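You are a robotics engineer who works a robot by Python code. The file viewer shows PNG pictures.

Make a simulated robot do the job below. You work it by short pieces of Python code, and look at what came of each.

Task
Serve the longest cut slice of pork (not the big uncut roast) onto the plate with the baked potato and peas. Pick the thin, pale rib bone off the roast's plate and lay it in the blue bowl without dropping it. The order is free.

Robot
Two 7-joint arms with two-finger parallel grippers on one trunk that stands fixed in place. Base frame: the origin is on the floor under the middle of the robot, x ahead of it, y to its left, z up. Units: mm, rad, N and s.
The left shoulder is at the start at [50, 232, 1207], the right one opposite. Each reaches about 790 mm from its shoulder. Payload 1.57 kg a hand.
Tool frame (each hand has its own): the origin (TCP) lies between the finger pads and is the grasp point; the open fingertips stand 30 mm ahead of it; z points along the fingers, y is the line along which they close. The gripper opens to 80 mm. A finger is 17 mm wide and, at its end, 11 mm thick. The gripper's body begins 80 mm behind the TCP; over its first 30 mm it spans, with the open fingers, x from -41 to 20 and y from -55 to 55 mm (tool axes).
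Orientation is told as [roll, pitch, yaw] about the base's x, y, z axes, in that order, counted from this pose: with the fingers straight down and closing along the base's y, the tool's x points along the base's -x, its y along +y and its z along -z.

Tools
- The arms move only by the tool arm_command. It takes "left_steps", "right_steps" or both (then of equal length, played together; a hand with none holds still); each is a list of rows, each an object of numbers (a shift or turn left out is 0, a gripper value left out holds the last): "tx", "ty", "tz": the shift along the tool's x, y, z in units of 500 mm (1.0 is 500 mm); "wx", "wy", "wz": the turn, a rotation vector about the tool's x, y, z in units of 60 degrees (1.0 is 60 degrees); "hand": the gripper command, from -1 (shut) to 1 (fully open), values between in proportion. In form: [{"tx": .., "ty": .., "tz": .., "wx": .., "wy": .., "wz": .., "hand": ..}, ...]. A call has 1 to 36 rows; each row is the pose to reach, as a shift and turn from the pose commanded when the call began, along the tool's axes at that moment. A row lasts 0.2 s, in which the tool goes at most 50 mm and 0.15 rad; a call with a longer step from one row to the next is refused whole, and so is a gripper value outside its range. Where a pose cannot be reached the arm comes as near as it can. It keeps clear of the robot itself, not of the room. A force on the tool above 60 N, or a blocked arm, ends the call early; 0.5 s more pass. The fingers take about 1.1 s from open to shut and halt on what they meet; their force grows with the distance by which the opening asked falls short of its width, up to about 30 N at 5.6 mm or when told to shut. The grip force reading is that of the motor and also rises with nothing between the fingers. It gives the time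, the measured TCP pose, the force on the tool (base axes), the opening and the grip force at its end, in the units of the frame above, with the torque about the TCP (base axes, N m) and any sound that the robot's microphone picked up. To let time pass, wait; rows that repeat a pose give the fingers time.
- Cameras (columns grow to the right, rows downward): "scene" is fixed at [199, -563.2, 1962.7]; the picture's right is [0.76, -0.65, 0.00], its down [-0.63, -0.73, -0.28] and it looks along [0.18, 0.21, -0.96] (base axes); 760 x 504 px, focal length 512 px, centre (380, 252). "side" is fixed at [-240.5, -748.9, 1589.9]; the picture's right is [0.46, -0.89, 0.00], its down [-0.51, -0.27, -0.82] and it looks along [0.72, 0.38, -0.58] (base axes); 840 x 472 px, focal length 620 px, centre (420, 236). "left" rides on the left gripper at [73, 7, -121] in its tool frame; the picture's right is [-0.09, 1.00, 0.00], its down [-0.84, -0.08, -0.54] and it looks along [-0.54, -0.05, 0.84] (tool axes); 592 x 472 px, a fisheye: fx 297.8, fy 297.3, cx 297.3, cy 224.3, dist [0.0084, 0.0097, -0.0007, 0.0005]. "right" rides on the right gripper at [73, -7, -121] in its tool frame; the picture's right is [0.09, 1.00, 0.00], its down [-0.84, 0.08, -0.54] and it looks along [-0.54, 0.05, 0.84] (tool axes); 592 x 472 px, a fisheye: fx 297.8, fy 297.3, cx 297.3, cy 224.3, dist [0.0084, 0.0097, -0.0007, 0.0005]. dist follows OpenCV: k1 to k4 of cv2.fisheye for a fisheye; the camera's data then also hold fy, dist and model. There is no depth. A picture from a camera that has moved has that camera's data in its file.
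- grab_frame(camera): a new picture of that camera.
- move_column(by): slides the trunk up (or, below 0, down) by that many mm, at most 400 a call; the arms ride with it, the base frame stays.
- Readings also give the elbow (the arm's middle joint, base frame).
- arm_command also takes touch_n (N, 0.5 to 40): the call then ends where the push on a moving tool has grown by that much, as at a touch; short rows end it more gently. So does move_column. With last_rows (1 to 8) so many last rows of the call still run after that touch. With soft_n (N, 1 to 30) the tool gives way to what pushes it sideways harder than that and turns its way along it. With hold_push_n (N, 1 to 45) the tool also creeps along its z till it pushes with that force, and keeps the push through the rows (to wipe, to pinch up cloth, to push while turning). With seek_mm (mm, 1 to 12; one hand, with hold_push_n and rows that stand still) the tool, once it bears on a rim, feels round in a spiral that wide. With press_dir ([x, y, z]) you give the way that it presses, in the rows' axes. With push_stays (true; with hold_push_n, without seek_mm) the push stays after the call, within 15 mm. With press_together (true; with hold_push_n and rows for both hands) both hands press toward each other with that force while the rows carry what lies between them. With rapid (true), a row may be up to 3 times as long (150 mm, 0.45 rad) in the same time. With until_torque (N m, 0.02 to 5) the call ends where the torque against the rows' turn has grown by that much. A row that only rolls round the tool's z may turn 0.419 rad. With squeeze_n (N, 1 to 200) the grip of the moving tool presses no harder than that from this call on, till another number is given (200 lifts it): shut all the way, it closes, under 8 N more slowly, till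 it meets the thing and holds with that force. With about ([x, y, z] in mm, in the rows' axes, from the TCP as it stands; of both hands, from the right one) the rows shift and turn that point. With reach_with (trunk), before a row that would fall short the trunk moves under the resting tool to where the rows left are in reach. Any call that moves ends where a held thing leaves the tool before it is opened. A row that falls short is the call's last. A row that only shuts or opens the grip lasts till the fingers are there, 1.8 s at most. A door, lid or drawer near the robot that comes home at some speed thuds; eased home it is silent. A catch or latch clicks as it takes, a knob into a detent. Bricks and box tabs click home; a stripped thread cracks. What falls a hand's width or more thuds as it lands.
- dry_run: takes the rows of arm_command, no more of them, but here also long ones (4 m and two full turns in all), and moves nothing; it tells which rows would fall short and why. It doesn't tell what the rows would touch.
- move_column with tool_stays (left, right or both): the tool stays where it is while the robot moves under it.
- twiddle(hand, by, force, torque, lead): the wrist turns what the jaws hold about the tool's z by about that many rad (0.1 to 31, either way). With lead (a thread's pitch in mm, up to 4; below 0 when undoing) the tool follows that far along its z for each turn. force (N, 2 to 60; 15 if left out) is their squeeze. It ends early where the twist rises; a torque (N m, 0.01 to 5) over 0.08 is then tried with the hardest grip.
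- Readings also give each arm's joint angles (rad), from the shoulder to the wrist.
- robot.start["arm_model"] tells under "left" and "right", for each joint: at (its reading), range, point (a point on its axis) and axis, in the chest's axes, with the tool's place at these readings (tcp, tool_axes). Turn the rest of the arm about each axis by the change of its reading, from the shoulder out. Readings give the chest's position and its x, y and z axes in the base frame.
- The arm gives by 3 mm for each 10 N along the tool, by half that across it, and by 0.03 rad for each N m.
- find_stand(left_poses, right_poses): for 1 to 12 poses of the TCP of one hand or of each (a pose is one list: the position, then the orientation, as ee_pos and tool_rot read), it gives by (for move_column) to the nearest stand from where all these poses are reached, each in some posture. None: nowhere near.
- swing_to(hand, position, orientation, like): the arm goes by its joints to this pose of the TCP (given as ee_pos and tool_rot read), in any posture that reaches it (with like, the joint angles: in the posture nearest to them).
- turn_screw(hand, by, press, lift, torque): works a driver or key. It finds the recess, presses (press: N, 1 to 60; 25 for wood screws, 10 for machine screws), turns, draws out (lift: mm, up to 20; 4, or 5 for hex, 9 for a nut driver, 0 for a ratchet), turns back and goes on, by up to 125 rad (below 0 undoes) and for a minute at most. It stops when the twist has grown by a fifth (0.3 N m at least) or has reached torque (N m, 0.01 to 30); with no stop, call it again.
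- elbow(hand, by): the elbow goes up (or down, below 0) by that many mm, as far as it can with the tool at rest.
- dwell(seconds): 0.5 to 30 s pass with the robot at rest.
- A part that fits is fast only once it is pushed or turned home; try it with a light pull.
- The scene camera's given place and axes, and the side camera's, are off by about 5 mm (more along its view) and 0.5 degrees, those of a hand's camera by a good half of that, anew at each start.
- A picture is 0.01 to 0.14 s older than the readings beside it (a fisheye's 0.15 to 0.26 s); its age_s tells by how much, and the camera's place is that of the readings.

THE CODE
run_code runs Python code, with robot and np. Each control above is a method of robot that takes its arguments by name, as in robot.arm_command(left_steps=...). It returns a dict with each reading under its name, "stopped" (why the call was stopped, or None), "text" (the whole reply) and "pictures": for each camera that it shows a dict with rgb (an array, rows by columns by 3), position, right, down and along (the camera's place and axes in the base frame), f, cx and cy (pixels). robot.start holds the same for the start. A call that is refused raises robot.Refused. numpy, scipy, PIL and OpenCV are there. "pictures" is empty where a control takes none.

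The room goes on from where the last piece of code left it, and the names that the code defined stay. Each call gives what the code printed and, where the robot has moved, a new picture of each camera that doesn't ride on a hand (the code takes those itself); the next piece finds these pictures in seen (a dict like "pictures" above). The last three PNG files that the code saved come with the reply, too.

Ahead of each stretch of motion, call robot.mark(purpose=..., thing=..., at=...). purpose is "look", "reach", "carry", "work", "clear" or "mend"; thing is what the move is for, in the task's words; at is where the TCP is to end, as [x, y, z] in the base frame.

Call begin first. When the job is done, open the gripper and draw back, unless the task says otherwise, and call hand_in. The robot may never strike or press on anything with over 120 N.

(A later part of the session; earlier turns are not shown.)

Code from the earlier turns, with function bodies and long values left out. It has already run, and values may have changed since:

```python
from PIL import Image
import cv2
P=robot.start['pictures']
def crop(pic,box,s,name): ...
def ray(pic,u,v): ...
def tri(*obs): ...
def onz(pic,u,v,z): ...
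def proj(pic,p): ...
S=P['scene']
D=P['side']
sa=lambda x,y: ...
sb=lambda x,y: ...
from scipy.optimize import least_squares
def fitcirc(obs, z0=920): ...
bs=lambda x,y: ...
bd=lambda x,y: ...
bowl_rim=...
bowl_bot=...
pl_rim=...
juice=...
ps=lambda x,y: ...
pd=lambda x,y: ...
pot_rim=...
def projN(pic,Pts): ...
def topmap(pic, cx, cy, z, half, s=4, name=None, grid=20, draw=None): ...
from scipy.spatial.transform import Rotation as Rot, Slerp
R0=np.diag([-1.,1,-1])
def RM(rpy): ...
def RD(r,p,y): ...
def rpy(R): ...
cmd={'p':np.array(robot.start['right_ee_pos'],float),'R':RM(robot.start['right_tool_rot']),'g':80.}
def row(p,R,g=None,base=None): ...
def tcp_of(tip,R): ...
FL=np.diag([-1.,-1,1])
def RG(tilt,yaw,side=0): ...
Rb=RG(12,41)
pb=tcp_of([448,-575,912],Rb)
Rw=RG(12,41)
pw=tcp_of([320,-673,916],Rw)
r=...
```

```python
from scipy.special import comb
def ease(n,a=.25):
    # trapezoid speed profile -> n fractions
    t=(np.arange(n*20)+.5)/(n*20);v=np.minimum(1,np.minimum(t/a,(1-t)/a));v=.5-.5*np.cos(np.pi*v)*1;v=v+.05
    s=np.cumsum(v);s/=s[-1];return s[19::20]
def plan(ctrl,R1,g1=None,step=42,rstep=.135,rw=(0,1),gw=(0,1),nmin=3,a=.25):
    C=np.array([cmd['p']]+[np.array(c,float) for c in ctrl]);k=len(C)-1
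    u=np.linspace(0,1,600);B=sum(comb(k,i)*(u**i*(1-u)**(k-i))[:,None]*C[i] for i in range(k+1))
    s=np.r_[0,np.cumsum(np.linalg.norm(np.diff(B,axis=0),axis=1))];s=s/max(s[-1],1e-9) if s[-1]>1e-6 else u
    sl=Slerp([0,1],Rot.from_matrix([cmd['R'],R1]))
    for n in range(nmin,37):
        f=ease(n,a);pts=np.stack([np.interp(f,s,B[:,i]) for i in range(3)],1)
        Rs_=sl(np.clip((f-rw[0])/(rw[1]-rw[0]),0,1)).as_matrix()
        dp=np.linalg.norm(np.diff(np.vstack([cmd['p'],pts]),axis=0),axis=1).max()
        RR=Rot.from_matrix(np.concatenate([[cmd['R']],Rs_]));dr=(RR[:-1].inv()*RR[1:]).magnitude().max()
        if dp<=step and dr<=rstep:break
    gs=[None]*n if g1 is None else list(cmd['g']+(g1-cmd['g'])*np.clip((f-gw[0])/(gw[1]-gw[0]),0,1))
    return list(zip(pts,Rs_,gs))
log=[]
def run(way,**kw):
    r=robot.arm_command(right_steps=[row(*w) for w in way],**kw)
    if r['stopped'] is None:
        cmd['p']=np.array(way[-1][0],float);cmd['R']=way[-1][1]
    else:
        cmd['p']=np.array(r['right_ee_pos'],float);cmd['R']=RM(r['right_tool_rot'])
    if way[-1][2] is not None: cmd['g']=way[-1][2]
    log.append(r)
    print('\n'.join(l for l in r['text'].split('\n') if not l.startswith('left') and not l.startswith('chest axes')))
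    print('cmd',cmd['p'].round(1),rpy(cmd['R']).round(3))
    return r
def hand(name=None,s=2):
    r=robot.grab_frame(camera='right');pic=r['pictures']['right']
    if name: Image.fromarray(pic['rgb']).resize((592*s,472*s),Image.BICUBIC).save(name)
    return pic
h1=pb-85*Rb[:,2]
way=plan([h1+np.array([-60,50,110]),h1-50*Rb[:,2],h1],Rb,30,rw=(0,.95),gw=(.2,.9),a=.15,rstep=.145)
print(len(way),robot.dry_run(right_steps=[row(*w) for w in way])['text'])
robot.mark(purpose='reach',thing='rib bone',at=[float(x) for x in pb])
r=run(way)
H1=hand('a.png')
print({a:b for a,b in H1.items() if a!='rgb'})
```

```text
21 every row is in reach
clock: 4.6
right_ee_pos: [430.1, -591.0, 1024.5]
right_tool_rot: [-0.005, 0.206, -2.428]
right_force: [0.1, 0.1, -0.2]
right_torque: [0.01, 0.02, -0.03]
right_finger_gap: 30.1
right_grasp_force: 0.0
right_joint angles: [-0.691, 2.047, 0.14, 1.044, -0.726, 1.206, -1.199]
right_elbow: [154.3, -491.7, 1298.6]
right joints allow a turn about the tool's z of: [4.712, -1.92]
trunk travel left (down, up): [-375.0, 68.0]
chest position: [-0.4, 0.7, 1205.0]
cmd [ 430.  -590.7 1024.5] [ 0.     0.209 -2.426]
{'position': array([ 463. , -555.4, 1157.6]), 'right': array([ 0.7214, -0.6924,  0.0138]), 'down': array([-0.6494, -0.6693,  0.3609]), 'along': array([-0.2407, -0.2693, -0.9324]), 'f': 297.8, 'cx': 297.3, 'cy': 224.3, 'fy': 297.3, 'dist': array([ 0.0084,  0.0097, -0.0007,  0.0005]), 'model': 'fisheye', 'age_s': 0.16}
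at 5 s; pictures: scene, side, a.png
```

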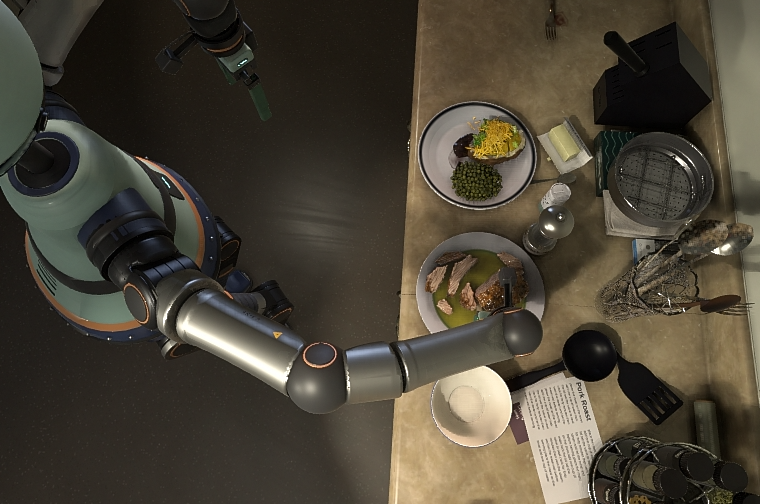

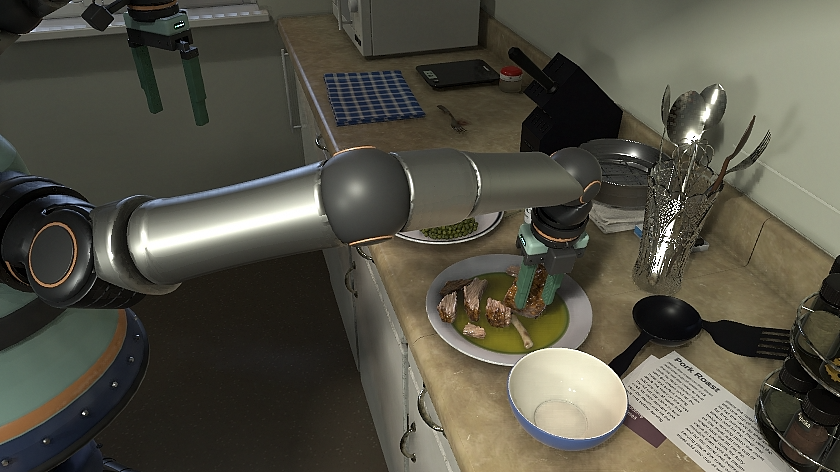

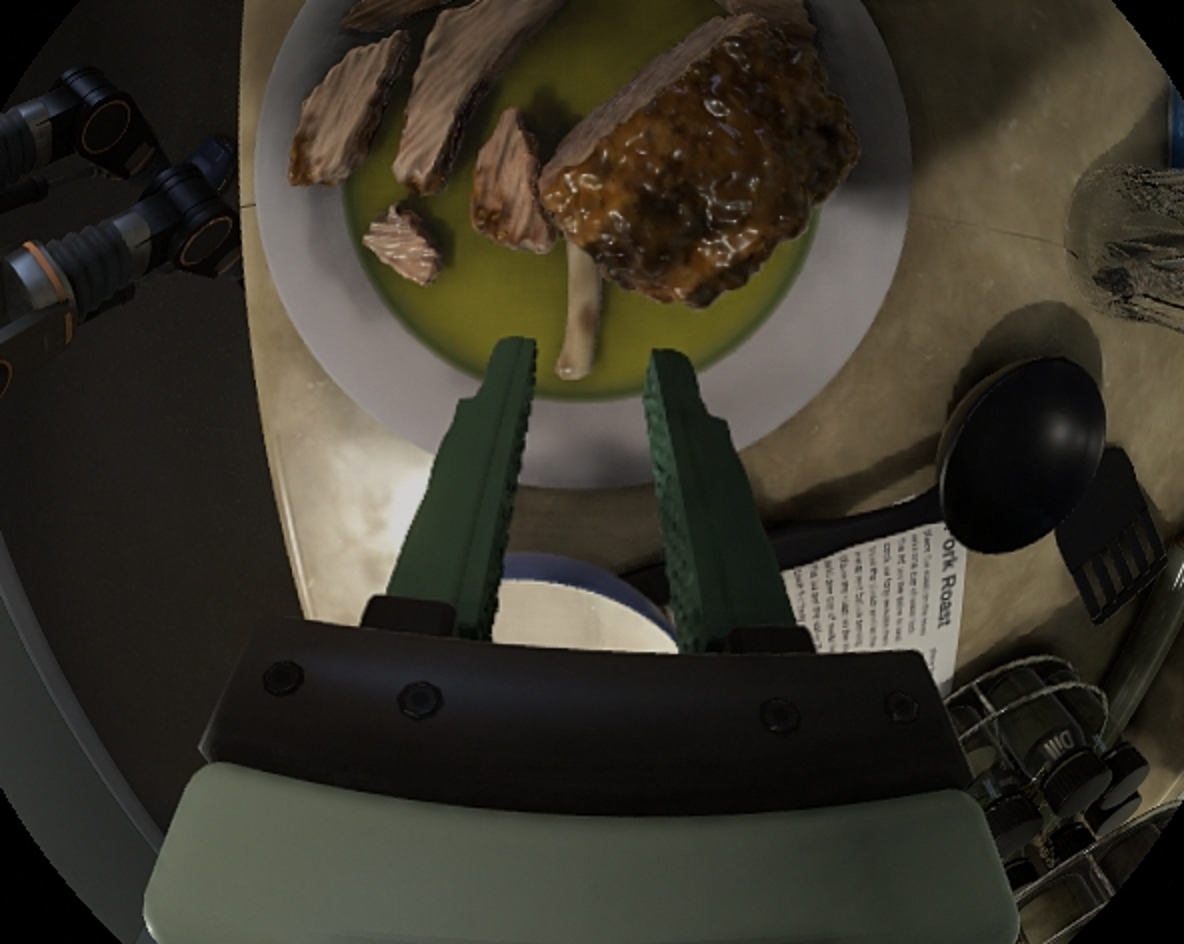

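```python
def cropg(pic,box,s,name,gam=.7):
    a=(255*(pic['rgb']/255.)**gam).astype(np.uint8)
    im=Image.fromarray(a).crop(box);im=im.resize((im.width*s,im.height*s),Image.BICUBIC);im.save(name)
cropg(H1,(120,0,380,220),5,'a.png')
D1=seen['side']
cropg(D1,(480,250,580,360),9,'b.png')
cropg(P['right'],(90,160,260,310),6,'c.png')
def toolpt(r,q,side='right'): return np.array(r[side+'_ee_pos'])+RM(r[side+'_tool_rot'])@np.array(q,float)
for q in [(0,15,30),(0,-15,30),(8.5,15,30),(8.5,-15,30),(8.5,26,30),(8.5,-26,30)]:
    p=toolpt(r,q);print(q,(proj(H1,p)-[120,0]+.5)*5,(proj(D1,p)-[480,250]+.5)*9)
```

```text
(0, 15, 30) [1012.90419069  965.40824719] [615.44968238 466.62681835]
(0, -15, 30) [747.98999244 943.40609537] [439.8718764  494.53337088]
(8.5, 15, 30) [1023.01516027  897.48625913] [596.54405549 425.22704294]
(8.5, -15, 30) [751.79482972 874.42481984] [421.94488909 452.69570129]
(8.5, 26, 30) [1120.21947613  907.00671778] [660.01221283 415.24197161]
(8.5, -26, 30) [652.60124936 867.2756312 ] [357.36756481 462.85527132]
at 5 s; pictures: a.png, b.png, c.png
```

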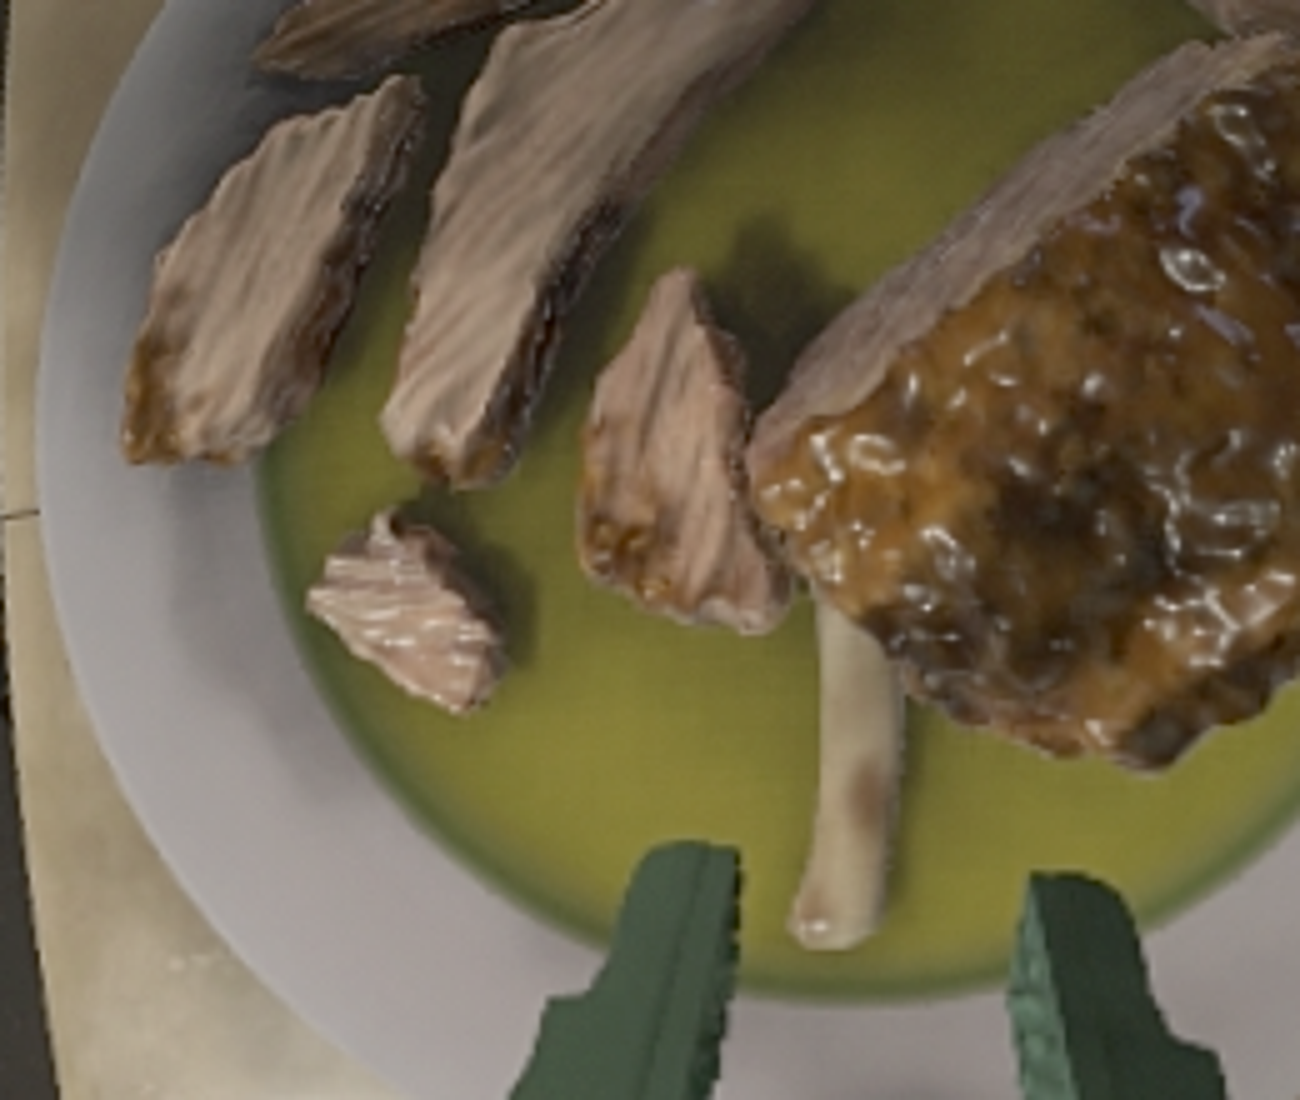

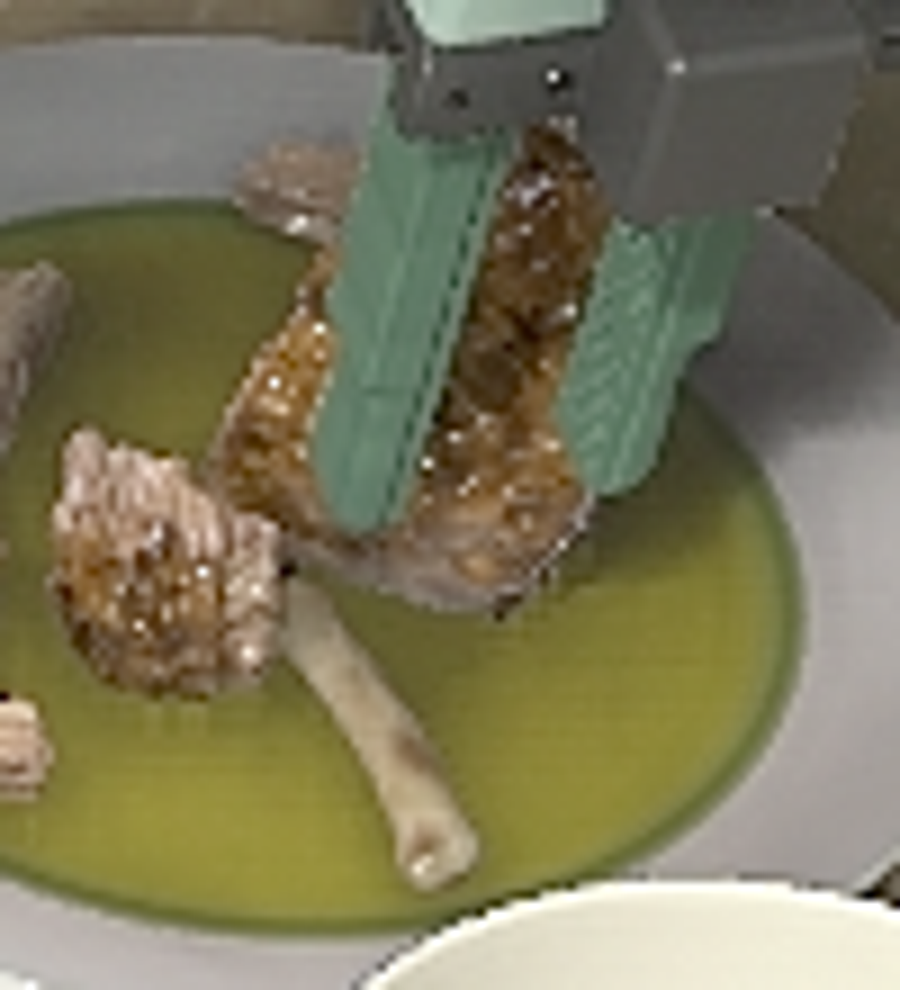

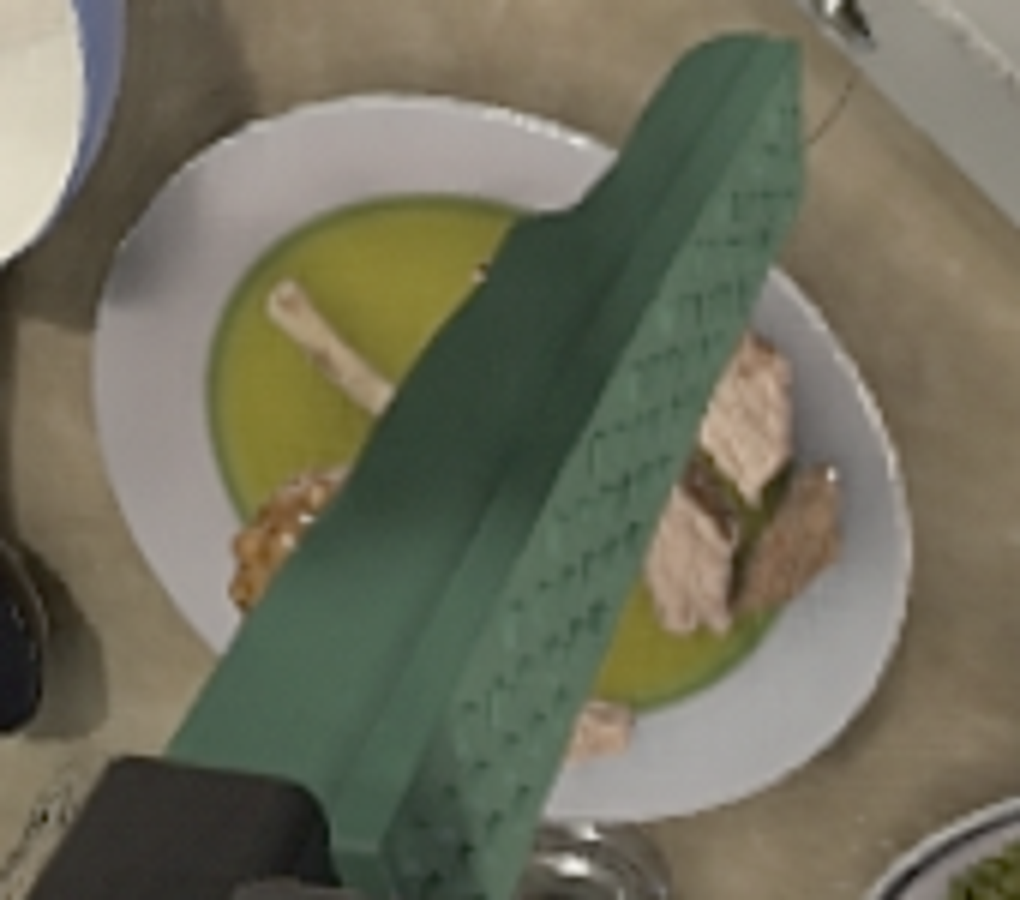

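```python
R0pic=P['right'];L0pic=P['left']
pics={'S':(S,'S'),'D':(D,'D'),'R0':(R0pic,'R'),'L0':(L0pic,'L'),'H1':(H1,'R')}
def cv(name,ox,oy,s): return lambda x,y:(name,ox+x/s-.5,oy+y/s-.5)
a_=cv('S',400,215,6);b_=cv('D',415,235,6);h_=cv('H1',120,0,5);hf=cv('H1',0,0,2);r_=cv('R0',90,160,6);rf=cv('R0',0,0,2);l_=cv('L0',10,140,4);d1=cv('D',480,250,9)
nm=lambda L:[('S' if p is S else 'D',u,v) for p,u,v in L]
circ={'plate':nm(pl_rim)+[hf(*p) for p in [(256,170),(912,190),(570,489),(300,10),(870,10),(320,365),(830,390)]]+[r_(*p) for p in [(400,94),(93,370),(912,550),(600,822),(200,160),(830,320),(150,560),(830,730)]]+[l_(*p) for p in [(170,58),(55,200),(437,370),(330,496),(340,140),(100,345)]],
 'juice':nm(juice)+[h_(*p) for p in [(255,480),(850,1003),(400,790),(1230,865)]]+[r_(*p) for p in [(420,195),(206,390),(660,710)]]+[l_(*p) for p in [(190,116),(112,215),(370,405)]],
 'bowl':nm(bowl_rim)+[rf(*p) for p in [(68,295),(155,412),(125,232)]],
 'bowlbot':nm(bowl_bot),
 'pot':nm(pot_rim)+[rf(*p) for p in [(580,576),(466,625),(695,628)]]+[l_(*p) for p in [(500,520),(968,630),(570,412),(900,505)]]}
pts={'spot':[h_(868,795),d1(408,748),a_(482,655),r_(318,352)],
 'lefttip':[h_(405,78),a_(283,305),b_(243,342),r_(752,500)],
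 'darktip':[h_(253,62),a_(222,280),b_(150,348),r_(832,470)],
 'smallc':[h_(308,600),a_(222,543),b_(290,585)],
 'chunktip':[h_(682,270),a_(410,408),b_(445,380)],
 'corner':[h_(505,30),a_(335,290),b_(298,310)],
 'tip1':[a_(418,240),b_(362,260),r_(722,628)],'tip2':[a_(465,265),b_(430,272),r_(675,630)],
 'cheese':[('S',)+ps(397,190)[1:],('D',)+pd(300,182)[1:],l_(880,662)],
 'crumb':[('S',)+ps(768,397)[1:],('D',)+pd(755,242)[1:]],
 'boneend':[h_(838,925),d1(437,850),a_(463,712),r_(287,300),l_(131,200)]}
poses={'R0':(np.array(robot.start['right_ee_pos']),RM(robot.start['right_tool_rot'])),'H1':(np.array(r['right_ee_pos']),RM(r['right_tool_rot']))}
fing=[('H1',-1,30.1,h_(738,848)),('H1',1,30.1,h_(1033,875)),('R0',-1,80,r_(797,40)),('R0',1,80,rf(741,358))]
def corr(pic,e):
    Rc=np.stack([pic['right'],pic['down'],pic['along']],1);Rn=Rc@Rot.from_rotvec(e[3:]).as_matrix()
    q=dict(pic);q['position']=pic['position']+Rc@e[:3];q['right'],q['down'],q['along']=Rn.T;return q
def BA(verbose=True):
    cn=list(circ);pn=list(pts);grp=['S','D','R','L'];hp=[k for k in pics if pics[k][1]=='R']
    x0=np.r_[np.zeros(24),[8.5,1,30],np.zeros(6*len(hp)),np.concatenate([fitcirc([(pics[a][0],u,v) for a,u,v in circ[c]])[0] for c in cn]),np.concatenate([tri(*[(pics[a][0],u,v) for a,u,v in pts[p]])[0] for p in pn])]
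    o1=27;o2=o1+6*len(hp);o3=o2+4*len(cn)
    sg={'S':[4,4,8]+[.008]*3,'D':[4,4,8]+[.008]*3,'R':[2.5,2.5,4]+[.005]*3,'L':[2.5,2.5,4]+[.005]*3}
    def cams(x,mountonly=False):
        C={k:corr(p,x[6*grp.index(g):6*grp.index(g)+6]) for k,(p,g) in pics.items()}
        if not mountonly:
            for i,k in enumerate(hp): C[k]=corr(C[k],x[o1+6*i:o1+6*i+6])
        return C
    def res(x):
        C=cams(x);Cm=cams(x,True);o=[x[6*i:6*i+6]/sg[g] for i,g in enumerate(grp)]
        o.append((x[24:27]-[8.5,1,30])/[1.5,1,1])
        for i in range(len(hp)):o.append(x[o1+6*i:o1+6*i+6]/[.4,.4,.4,.0015,.0015,.0015])
        for i,c in enumerate(cn):
            cx,cy,cz,rr=x[o2+4*i:o2+4*i+4]
            for a,u,v in circ[c]:
                p=onz(C[a],u,v,cz);an=np.arctan2(p[1]-cy,p[0]-cx)+np.array([0,.01])
                uv=projN(C[a],np.stack([cx+rr*np.cos(an),cy+rr*np.sin(an),cz+0*an],-1));t=uv[1]-uv[0];t/=np.linalg.norm(t)
                o.append([((u-uv[0,0])*t[1]-(v-uv[0,1])*t[0])/.6])
        for i,p in enumerate(pn):
            for a,u,v in pts[p]: o.append((projN(C[a],x[o3+3*i:o3+3*i+3])-[u,v])/(1.5 if a[0]=='H' else .9))
        for a,sgn,gap,(_,u,v) in fing:
            pp_,RR=poses[a];o.append((projN(Cm[a],pp_+RR@[x[24],sgn*(gap/2+x[25]),x[26]])-[u,v])/.7)
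        return np.concatenate(o)
    s=least_squares(res,x0,loss='soft_l1',x_scale='jac');x=s.x
    cov=np.linalg.inv(s.jac.T@s.jac);sd=np.sqrt(np.diag(cov))
    if verbose:
        print('rms',np.sqrt((s.fun**2).mean()).round(2),'max',np.abs(s.fun).max().round(1))
        for i,g in enumerate(grp):print(g,x[6*i:6*i+3].round(1),np.degrees(x[6*i+3:6*i+6]).round(2))
        print('finger',x[24:27].round(1))
        for i,c in enumerate(cn):print(c,x[o2+4*i:o2+4*i+4].round(1),sd[o2+4*i:o2+4*i+4].round(1))
        for i,c in enumerate(pn):print(c,x[o3+3*i:o3+3*i+3].round(1),sd[o3+3*i:o3+3*i+3].round(1))
    return cams(x),{g:x[6*i:6*i+6] for i,g in enumerate(grp)}
C,E=BA()
topmap(C['H1'],470,-540,918,85,6,'a.png',grid=10);topmap(C['S'],470,-540,918,85,6,'b.png',grid=10)
```

```text
rms 0.81 max 3.9
S [-0.1  0.9  3.7] [-0.39 -0.41  0.29]
D [ 4.7 -1.4 -3.8] [-0.26  0.21  0.15]
R [0.4 1.8 2.5] [-0.07  0.15 -0.03]
L [-0.6  2.5  2.4] [-0.08  0.02 -0.16]
finger [ 8.4  1.  30. ]
plate [ 479.7 -537.5  933.2  131.2] [0.9 0.8 2.7 0.5]
juice [ 479.3 -537.1  921.5   96.2] [1.  0.9 2.8 0.5]
bowl [ 310.8 -676.8  979.9   74.1] [1.2 1.1 2.9 0.4]
bowlbot [ 310.  -677.1  919.3   34.8] [1.5 1.1 3.4 0.5]
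pot [ 690.4 -308.4  933.8  130.6] [2.4 1.5 3.3 0.7]
spot [ 436.9 -582.9  926. ] [1.4 1.2 3.4]
lefttip [ 467.6 -451.6  933.2] [1.3 1.2 3.2]
darktip [ 455.1 -429.3  932.3] [1.3 1.2 3.1]
smallc [ 397.2 -496.9  923.7] [1.2 1.2 3.2]
chunktip [ 474.1 -506.7  936.8] [1.3 1.2 3.5]
corner [ 483.  -459.7  936.5] [1.4 1.5 3.5]
tip1 [ 517.8 -465.   931.3] [2.5 1.4 3.9]
tip2 [ 525.4 -482.   927.1] [2.4 1.3 3.8]
cheese [ 751.7 -237.7  922.9] [3.7 2.2 4.2]
crumb [ 809.5 -418.8  913.2] [4.9 2.6 5.4]
boneend [ 419.5 -593.8  923.3] [1.2 1.1 3. ]
at 5 s; pictures: a.png, b.png
```

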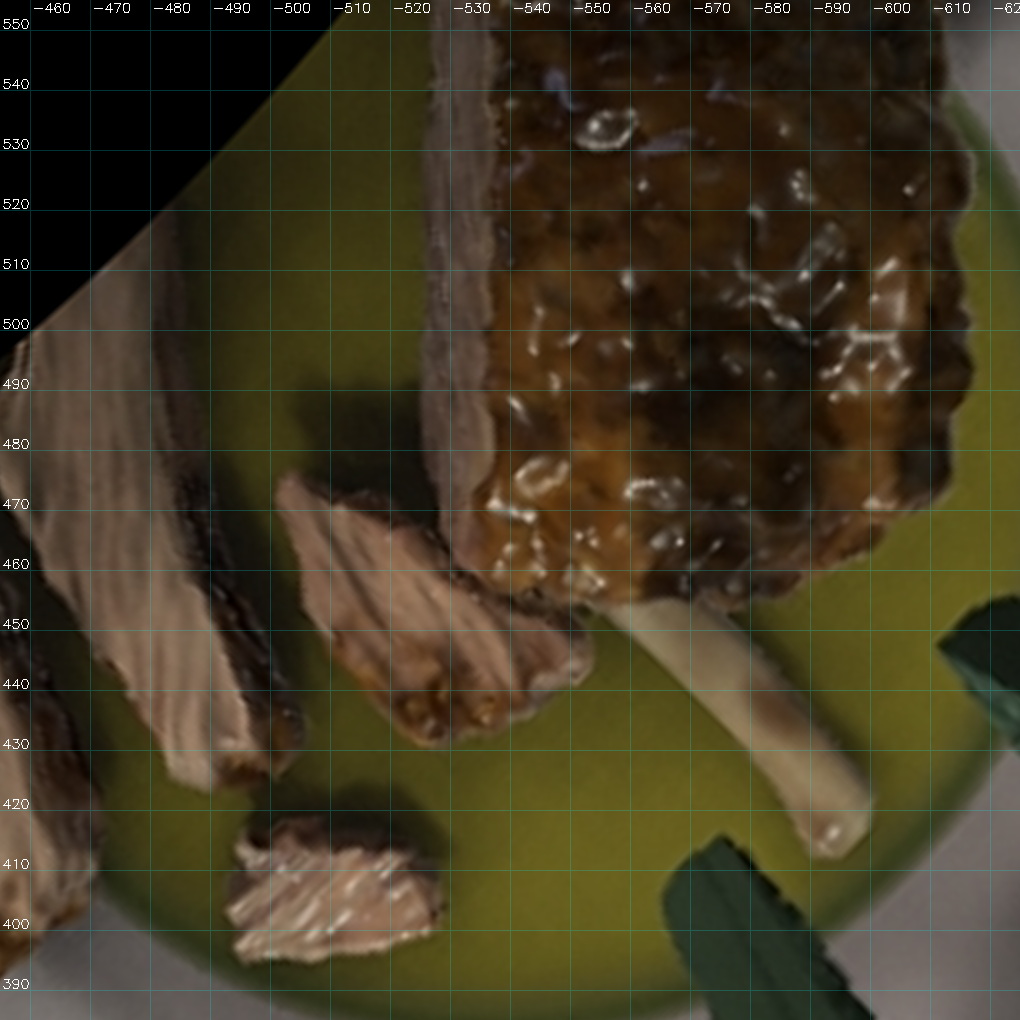

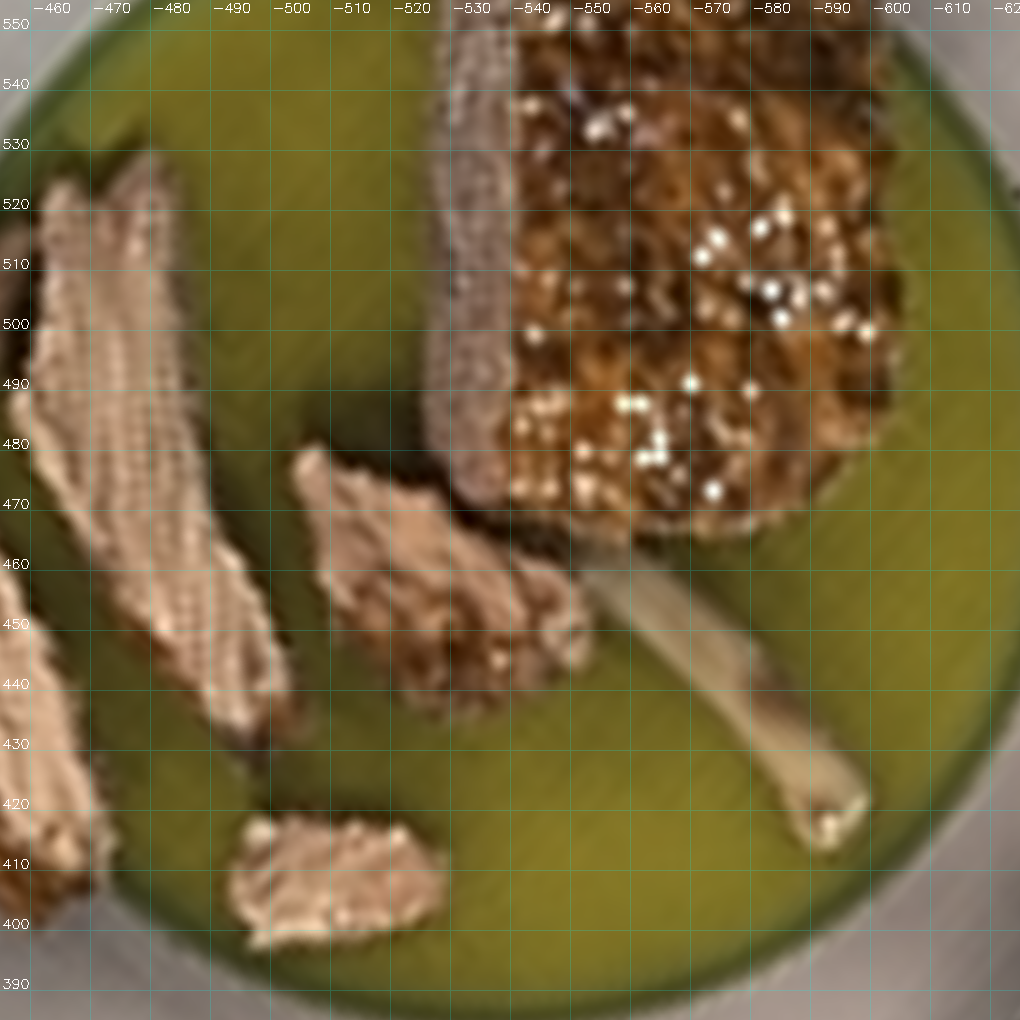

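```python
Rb=RG(12,38);tipb=np.array([437.5,-579.5,921.]);pb=tcp_of(tipb,Rb)
robot.mark(purpose='reach',thing='rib bone',at=[float(x) for x in pb])
p2=pb-16*Rb[:,2]
r=run(plan([p2-30*Rb[:,2],p2],Rb,26,step=18,rw=(0,.7),gw=(0,.6)))
H2=hand('a.png');poses['H2']=(np.array(r['right_ee_pos']),RM(r['right_tool_rot']))
cropg(H2,(170,0,430,220),5,'b.png')
cropg(seen['side'],(470,270,570,370),9,'c.png')
```

```text
clock: 5.9
right_ee_pos: [429.3, -586.9, 965.2]
right_tool_rot: [-0.006, 0.207, -2.475]
right_force: [0.1, 0.2, -0.3]
right_torque: [-0.01, 0.0, 0.0]
right_finger_gap: 26.0
right_grasp_force: 0.1
right_joint angles: [-0.82, 2.018, 0.159, 1.098, -0.714, 1.047, -1.161]
right_elbow: [156.1, -494.7, 1281.1]
right joints allow a turn about the tool's z of: [4.712, -1.92]
trunk travel left (down, up): [-375.0, 68.0]
chest position: [-0.4, 0.7, 1205.0]
cmd [ 430.  -585.4  966. ] [ 0.     0.209 -2.478]
at 6 s; pictures: scene, side, a.png, b.png, c.png
```

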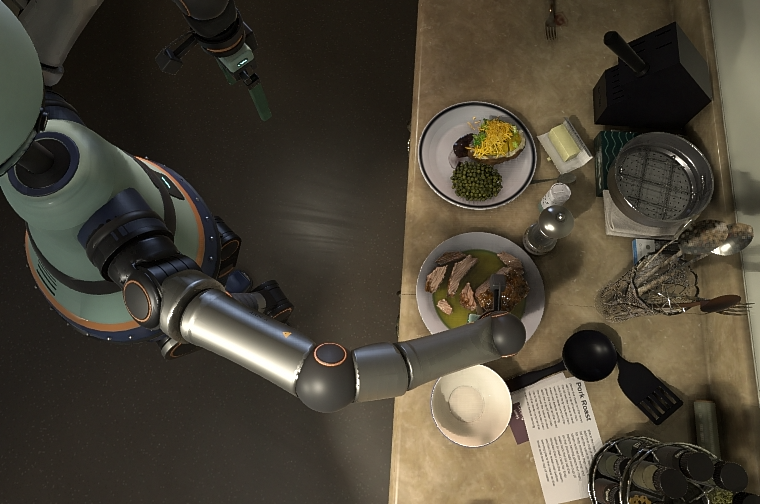

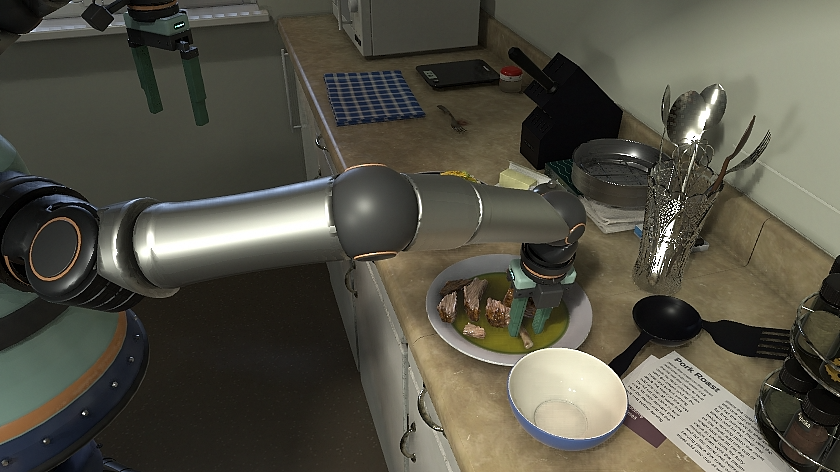

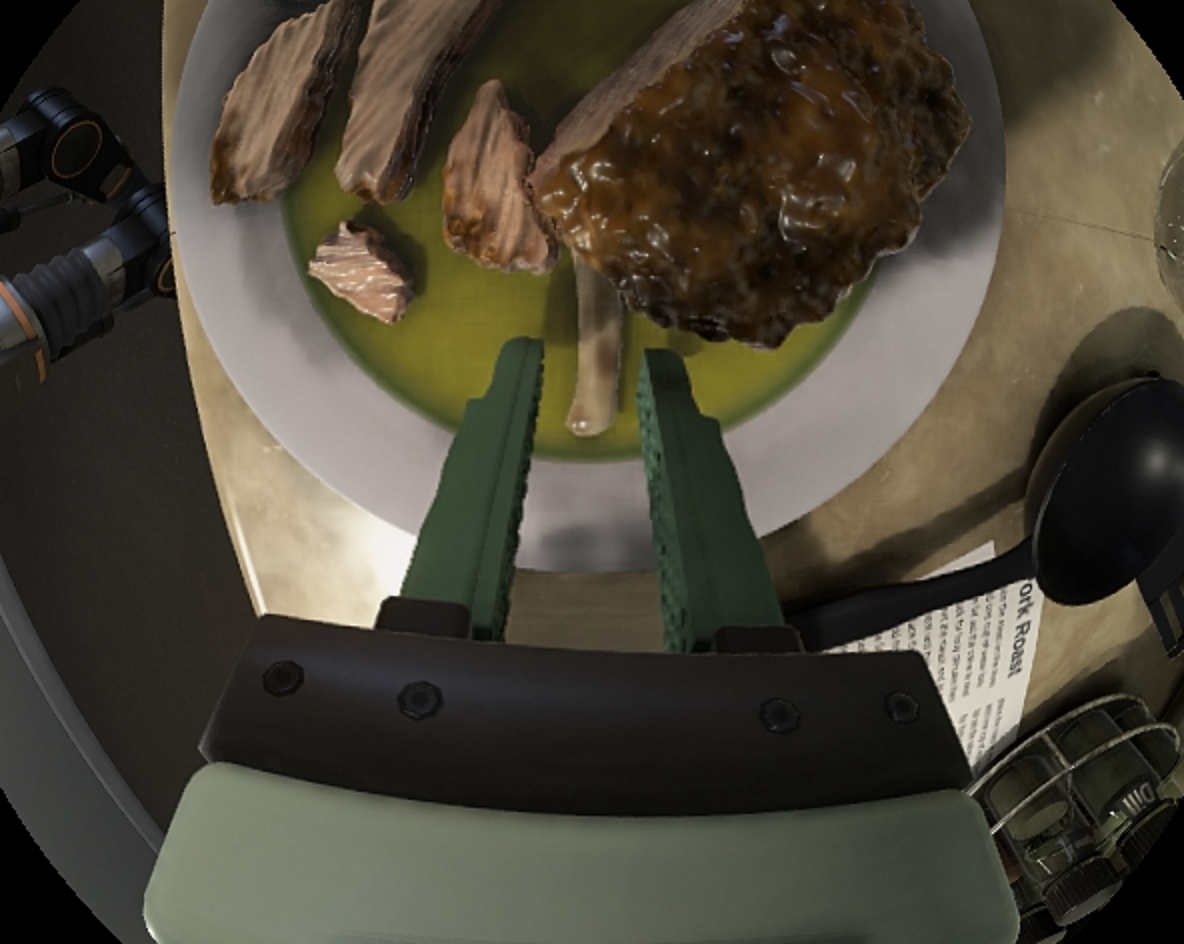

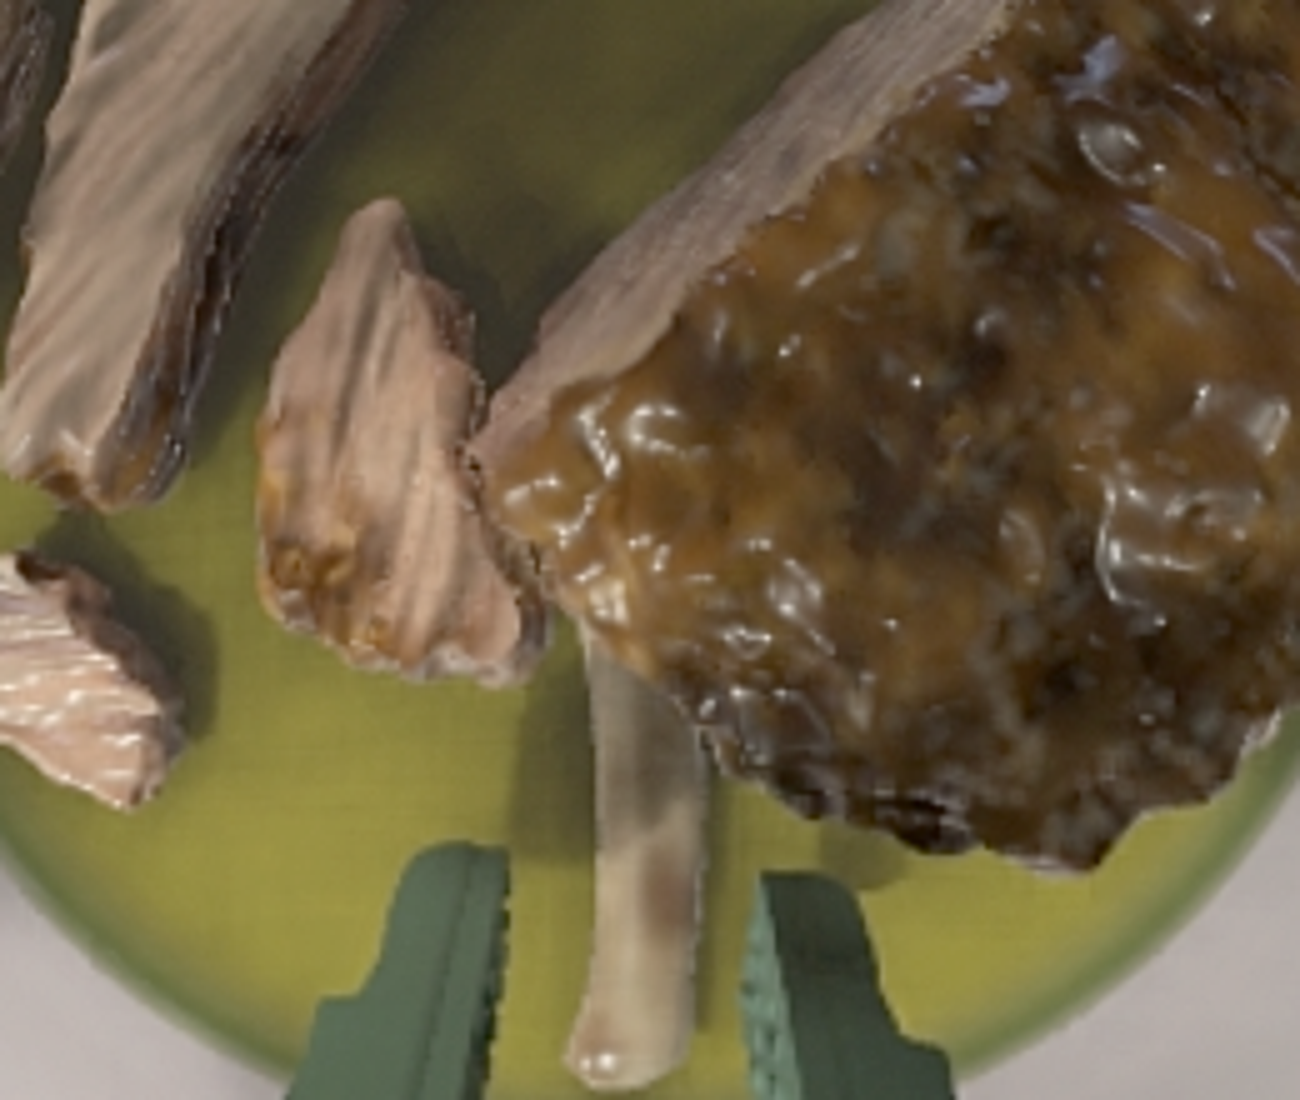

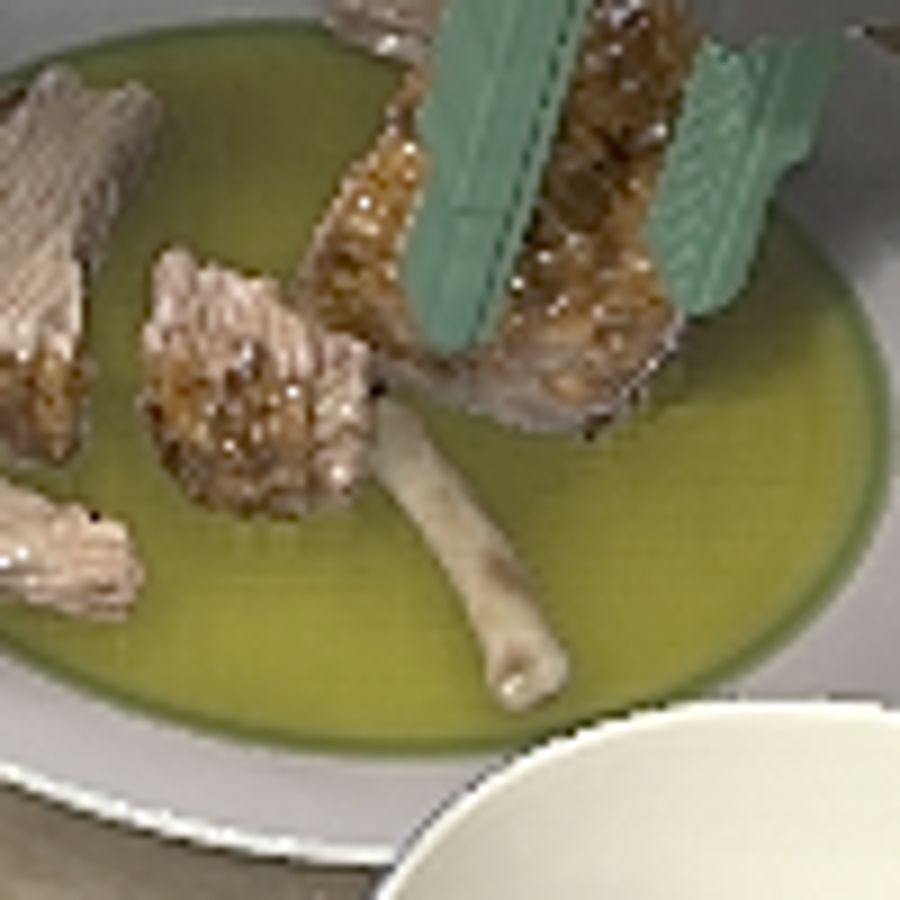

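```python
pics['H2']=(H2,'R');h2=cv('H2',170,0,5);h2f=cv('H2',0,0,2)
circ['plate']+=[h2f(*p) for p in [(175,185),(1005,200),(590,572),(208,5),(968,5),(270,430),(900,450)]]
circ['juice']+=[h2f(*p) for p in [(283,215),(590,463),(380,385),(790,390)]]
pts['spot'].append(h2(667,890));pts['chunktip'].append(h2(385,200));pts['smallc'].append(h2f(308,270));pts['boneend'].append(h2(635,1058))
pts['smallb']=[h_(465,713),h2(130,808)];pts['slicenear']=[h_(455,490),h2(110,512)];pts['chunkspot']=[h_(605,535),h2(292,568)]
pts['seam']=[h_(36,514),h2f(174,233),a_(97,477)]
pts['leftbot']=[h_(128,462),h2f(214,203)]
fing+=[('H2',-1,26,h2(508,848)),('H2',1,26,h2(762,873))]
C,E=BA()
def foot(tip,R,gap):
    out=[]
    for s_ in(-1,1): out.append([np.array(tip)+R@[x,s_*y,0] for x,y in[(-8.5,gap/2),(8.5,gap/2),(8.5,gap/2+11),(-8.5,gap/2+11)]])
    return out
topmap(C['H2'],445,-565,923,60,8,'a.png',grid=10,draw=foot(tipb,Rb,26))
```

```text
rms 0.99 max 5.8
S [-0.1  0.6  0.7] [-0.41 -0.42  0.36]
D [ 4.2 -1.1 -7.3] [-0.29  0.25  0.21]
R [1.2 1.3 1.6] [-0.03  0.14  0.02]
L [0.1 2.  1.6] [-0.06  0.07 -0.15]
finger [ 8.7  1.2 30.2]
plate [ 479.8 -538.2  931.3  131.8] [0.8 0.7 2.4 0.5]
juice [ 479.1 -537.8  920.3   96.5] [0.8 0.8 2.4 0.5]
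bowl [ 310.  -677.9  978.5   74.4] [1.1 1.  2.6 0.4]
bowlbot [ 309.3 -678.2  917.5   35. ] [1.5 1.  3.2 0.5]
pot [ 691.6 -308.3  932.1  131.2] [2.2 1.5 3.1 0.6]
spot [ 437.6 -583.7  923.3] [1.  0.9 3. ]
lefttip [ 467.9 -451.8  931.3] [1.3 1.2 2.9]
darktip [ 455.4 -429.3  930.5] [1.2 1.2 2.9]
smallc [ 396.8 -497.   922.5] [1.  1.  2.8]
chunktip [ 474.7 -507.   934.7] [1.  1.1 3.2]
corner [ 483.4 -459.8  934.6] [1.4 1.4 3.3]
tip1 [ 518.2 -465.3  929.5] [2.4 1.4 3.7]
tip2 [ 525.8 -482.4  925.2] [2.3 1.3 3.5]
cheese [ 753.2 -237.4  921.1] [3.5 2.1 4. ]
crumb [ 811.2 -419.3  911.3] [4.7 2.6 5.3]
boneend [ 419.5 -595.2  921.5] [1.  1.  2.7]
smallb [ 403.4 -529.5  928.1] [ 5.9  2.8 19. ]
slicenear [ 424.6 -499.5  908.3] [ 4.7  7.1 26.1]
chunkspot [ 440.4 -529.7  950.3] [ 4.1  5.  31.5]
seam [ 379.  -452.8  932.5] [1.4 1.6 3.6]
leftbot [ 396.8 -461.5  935.1] [ 4.   5.8 11.2]
at 6 s; pictures: a.png
```

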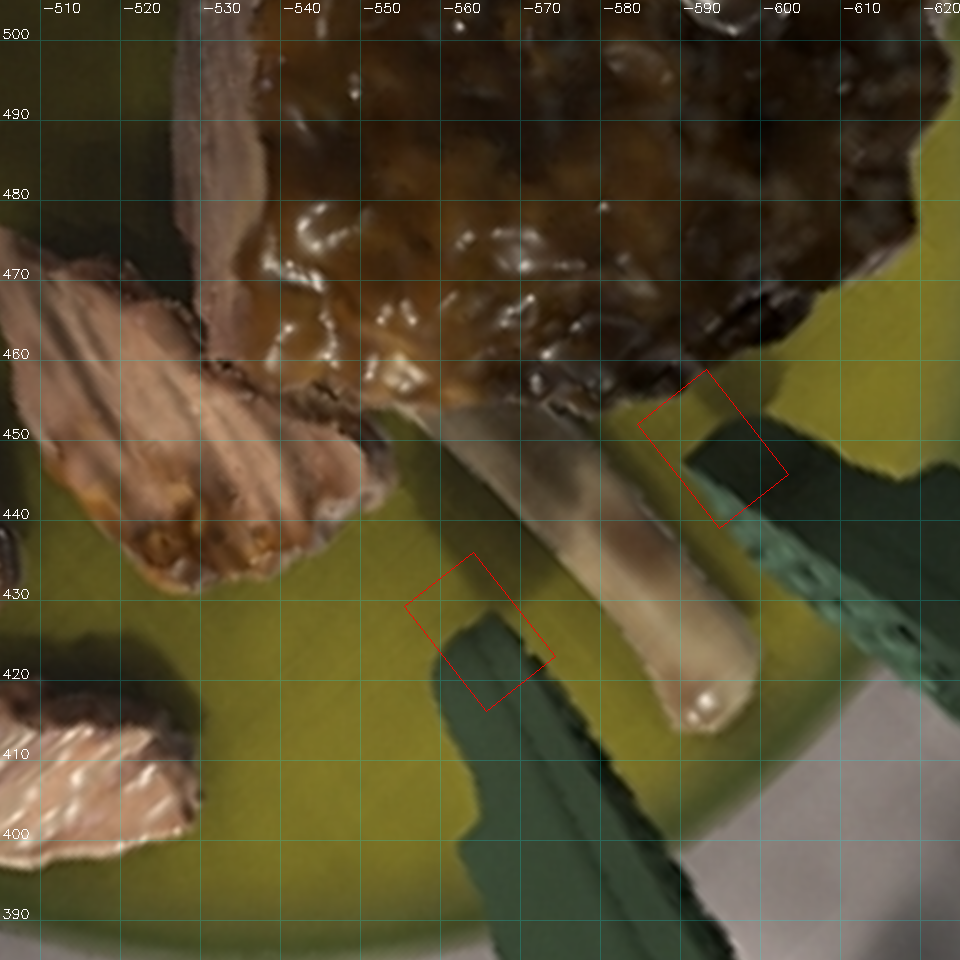

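```python
ds=np.r_[4,8,11,np.arange(12.5,27,1.3)]
p0=cmd['p'].copy()
r=run([(p0+d*Rb[:,2],Rb,None) for d in ds],touch_n=2.0)
print('tip',toolpt(r,(0,0,30)).round(1))
H3=hand('a.png')
```

```text
clock: 8.0
right_ee_pos: [432.5, -583.9, 951.7]
right_tool_rot: [-0.005, 0.208, -2.475]
right_force: [0.5, 0.6, 0.2]
right_torque: [-0.03, 0.0, 0.01]
right_finger_gap: 26.0
right_grasp_force: 0.0
right_joint angles: [-0.892, 2.026, 0.192, 1.08, -0.688, 1.019, -1.175]
right_elbow: [166.3, -494.8, 1274.1]
right joints allow a turn about the tool's z of: [4.712, -1.92]
trunk travel left (down, up): [-374.0, 69.0]
chest position: [-0.5, 0.8, 1205.0]
stopped in row 8 (right hand): the force on the tool changed by as much as was asked; the commanded pose now lies on the row's line, as far along as the tool got
cmd [ 432.5 -583.9  951.7] [-0.005  0.208 -2.475]
tip [ 437.3 -580.   922.3]
at 8 s; pictures: scene, side, a.png
```

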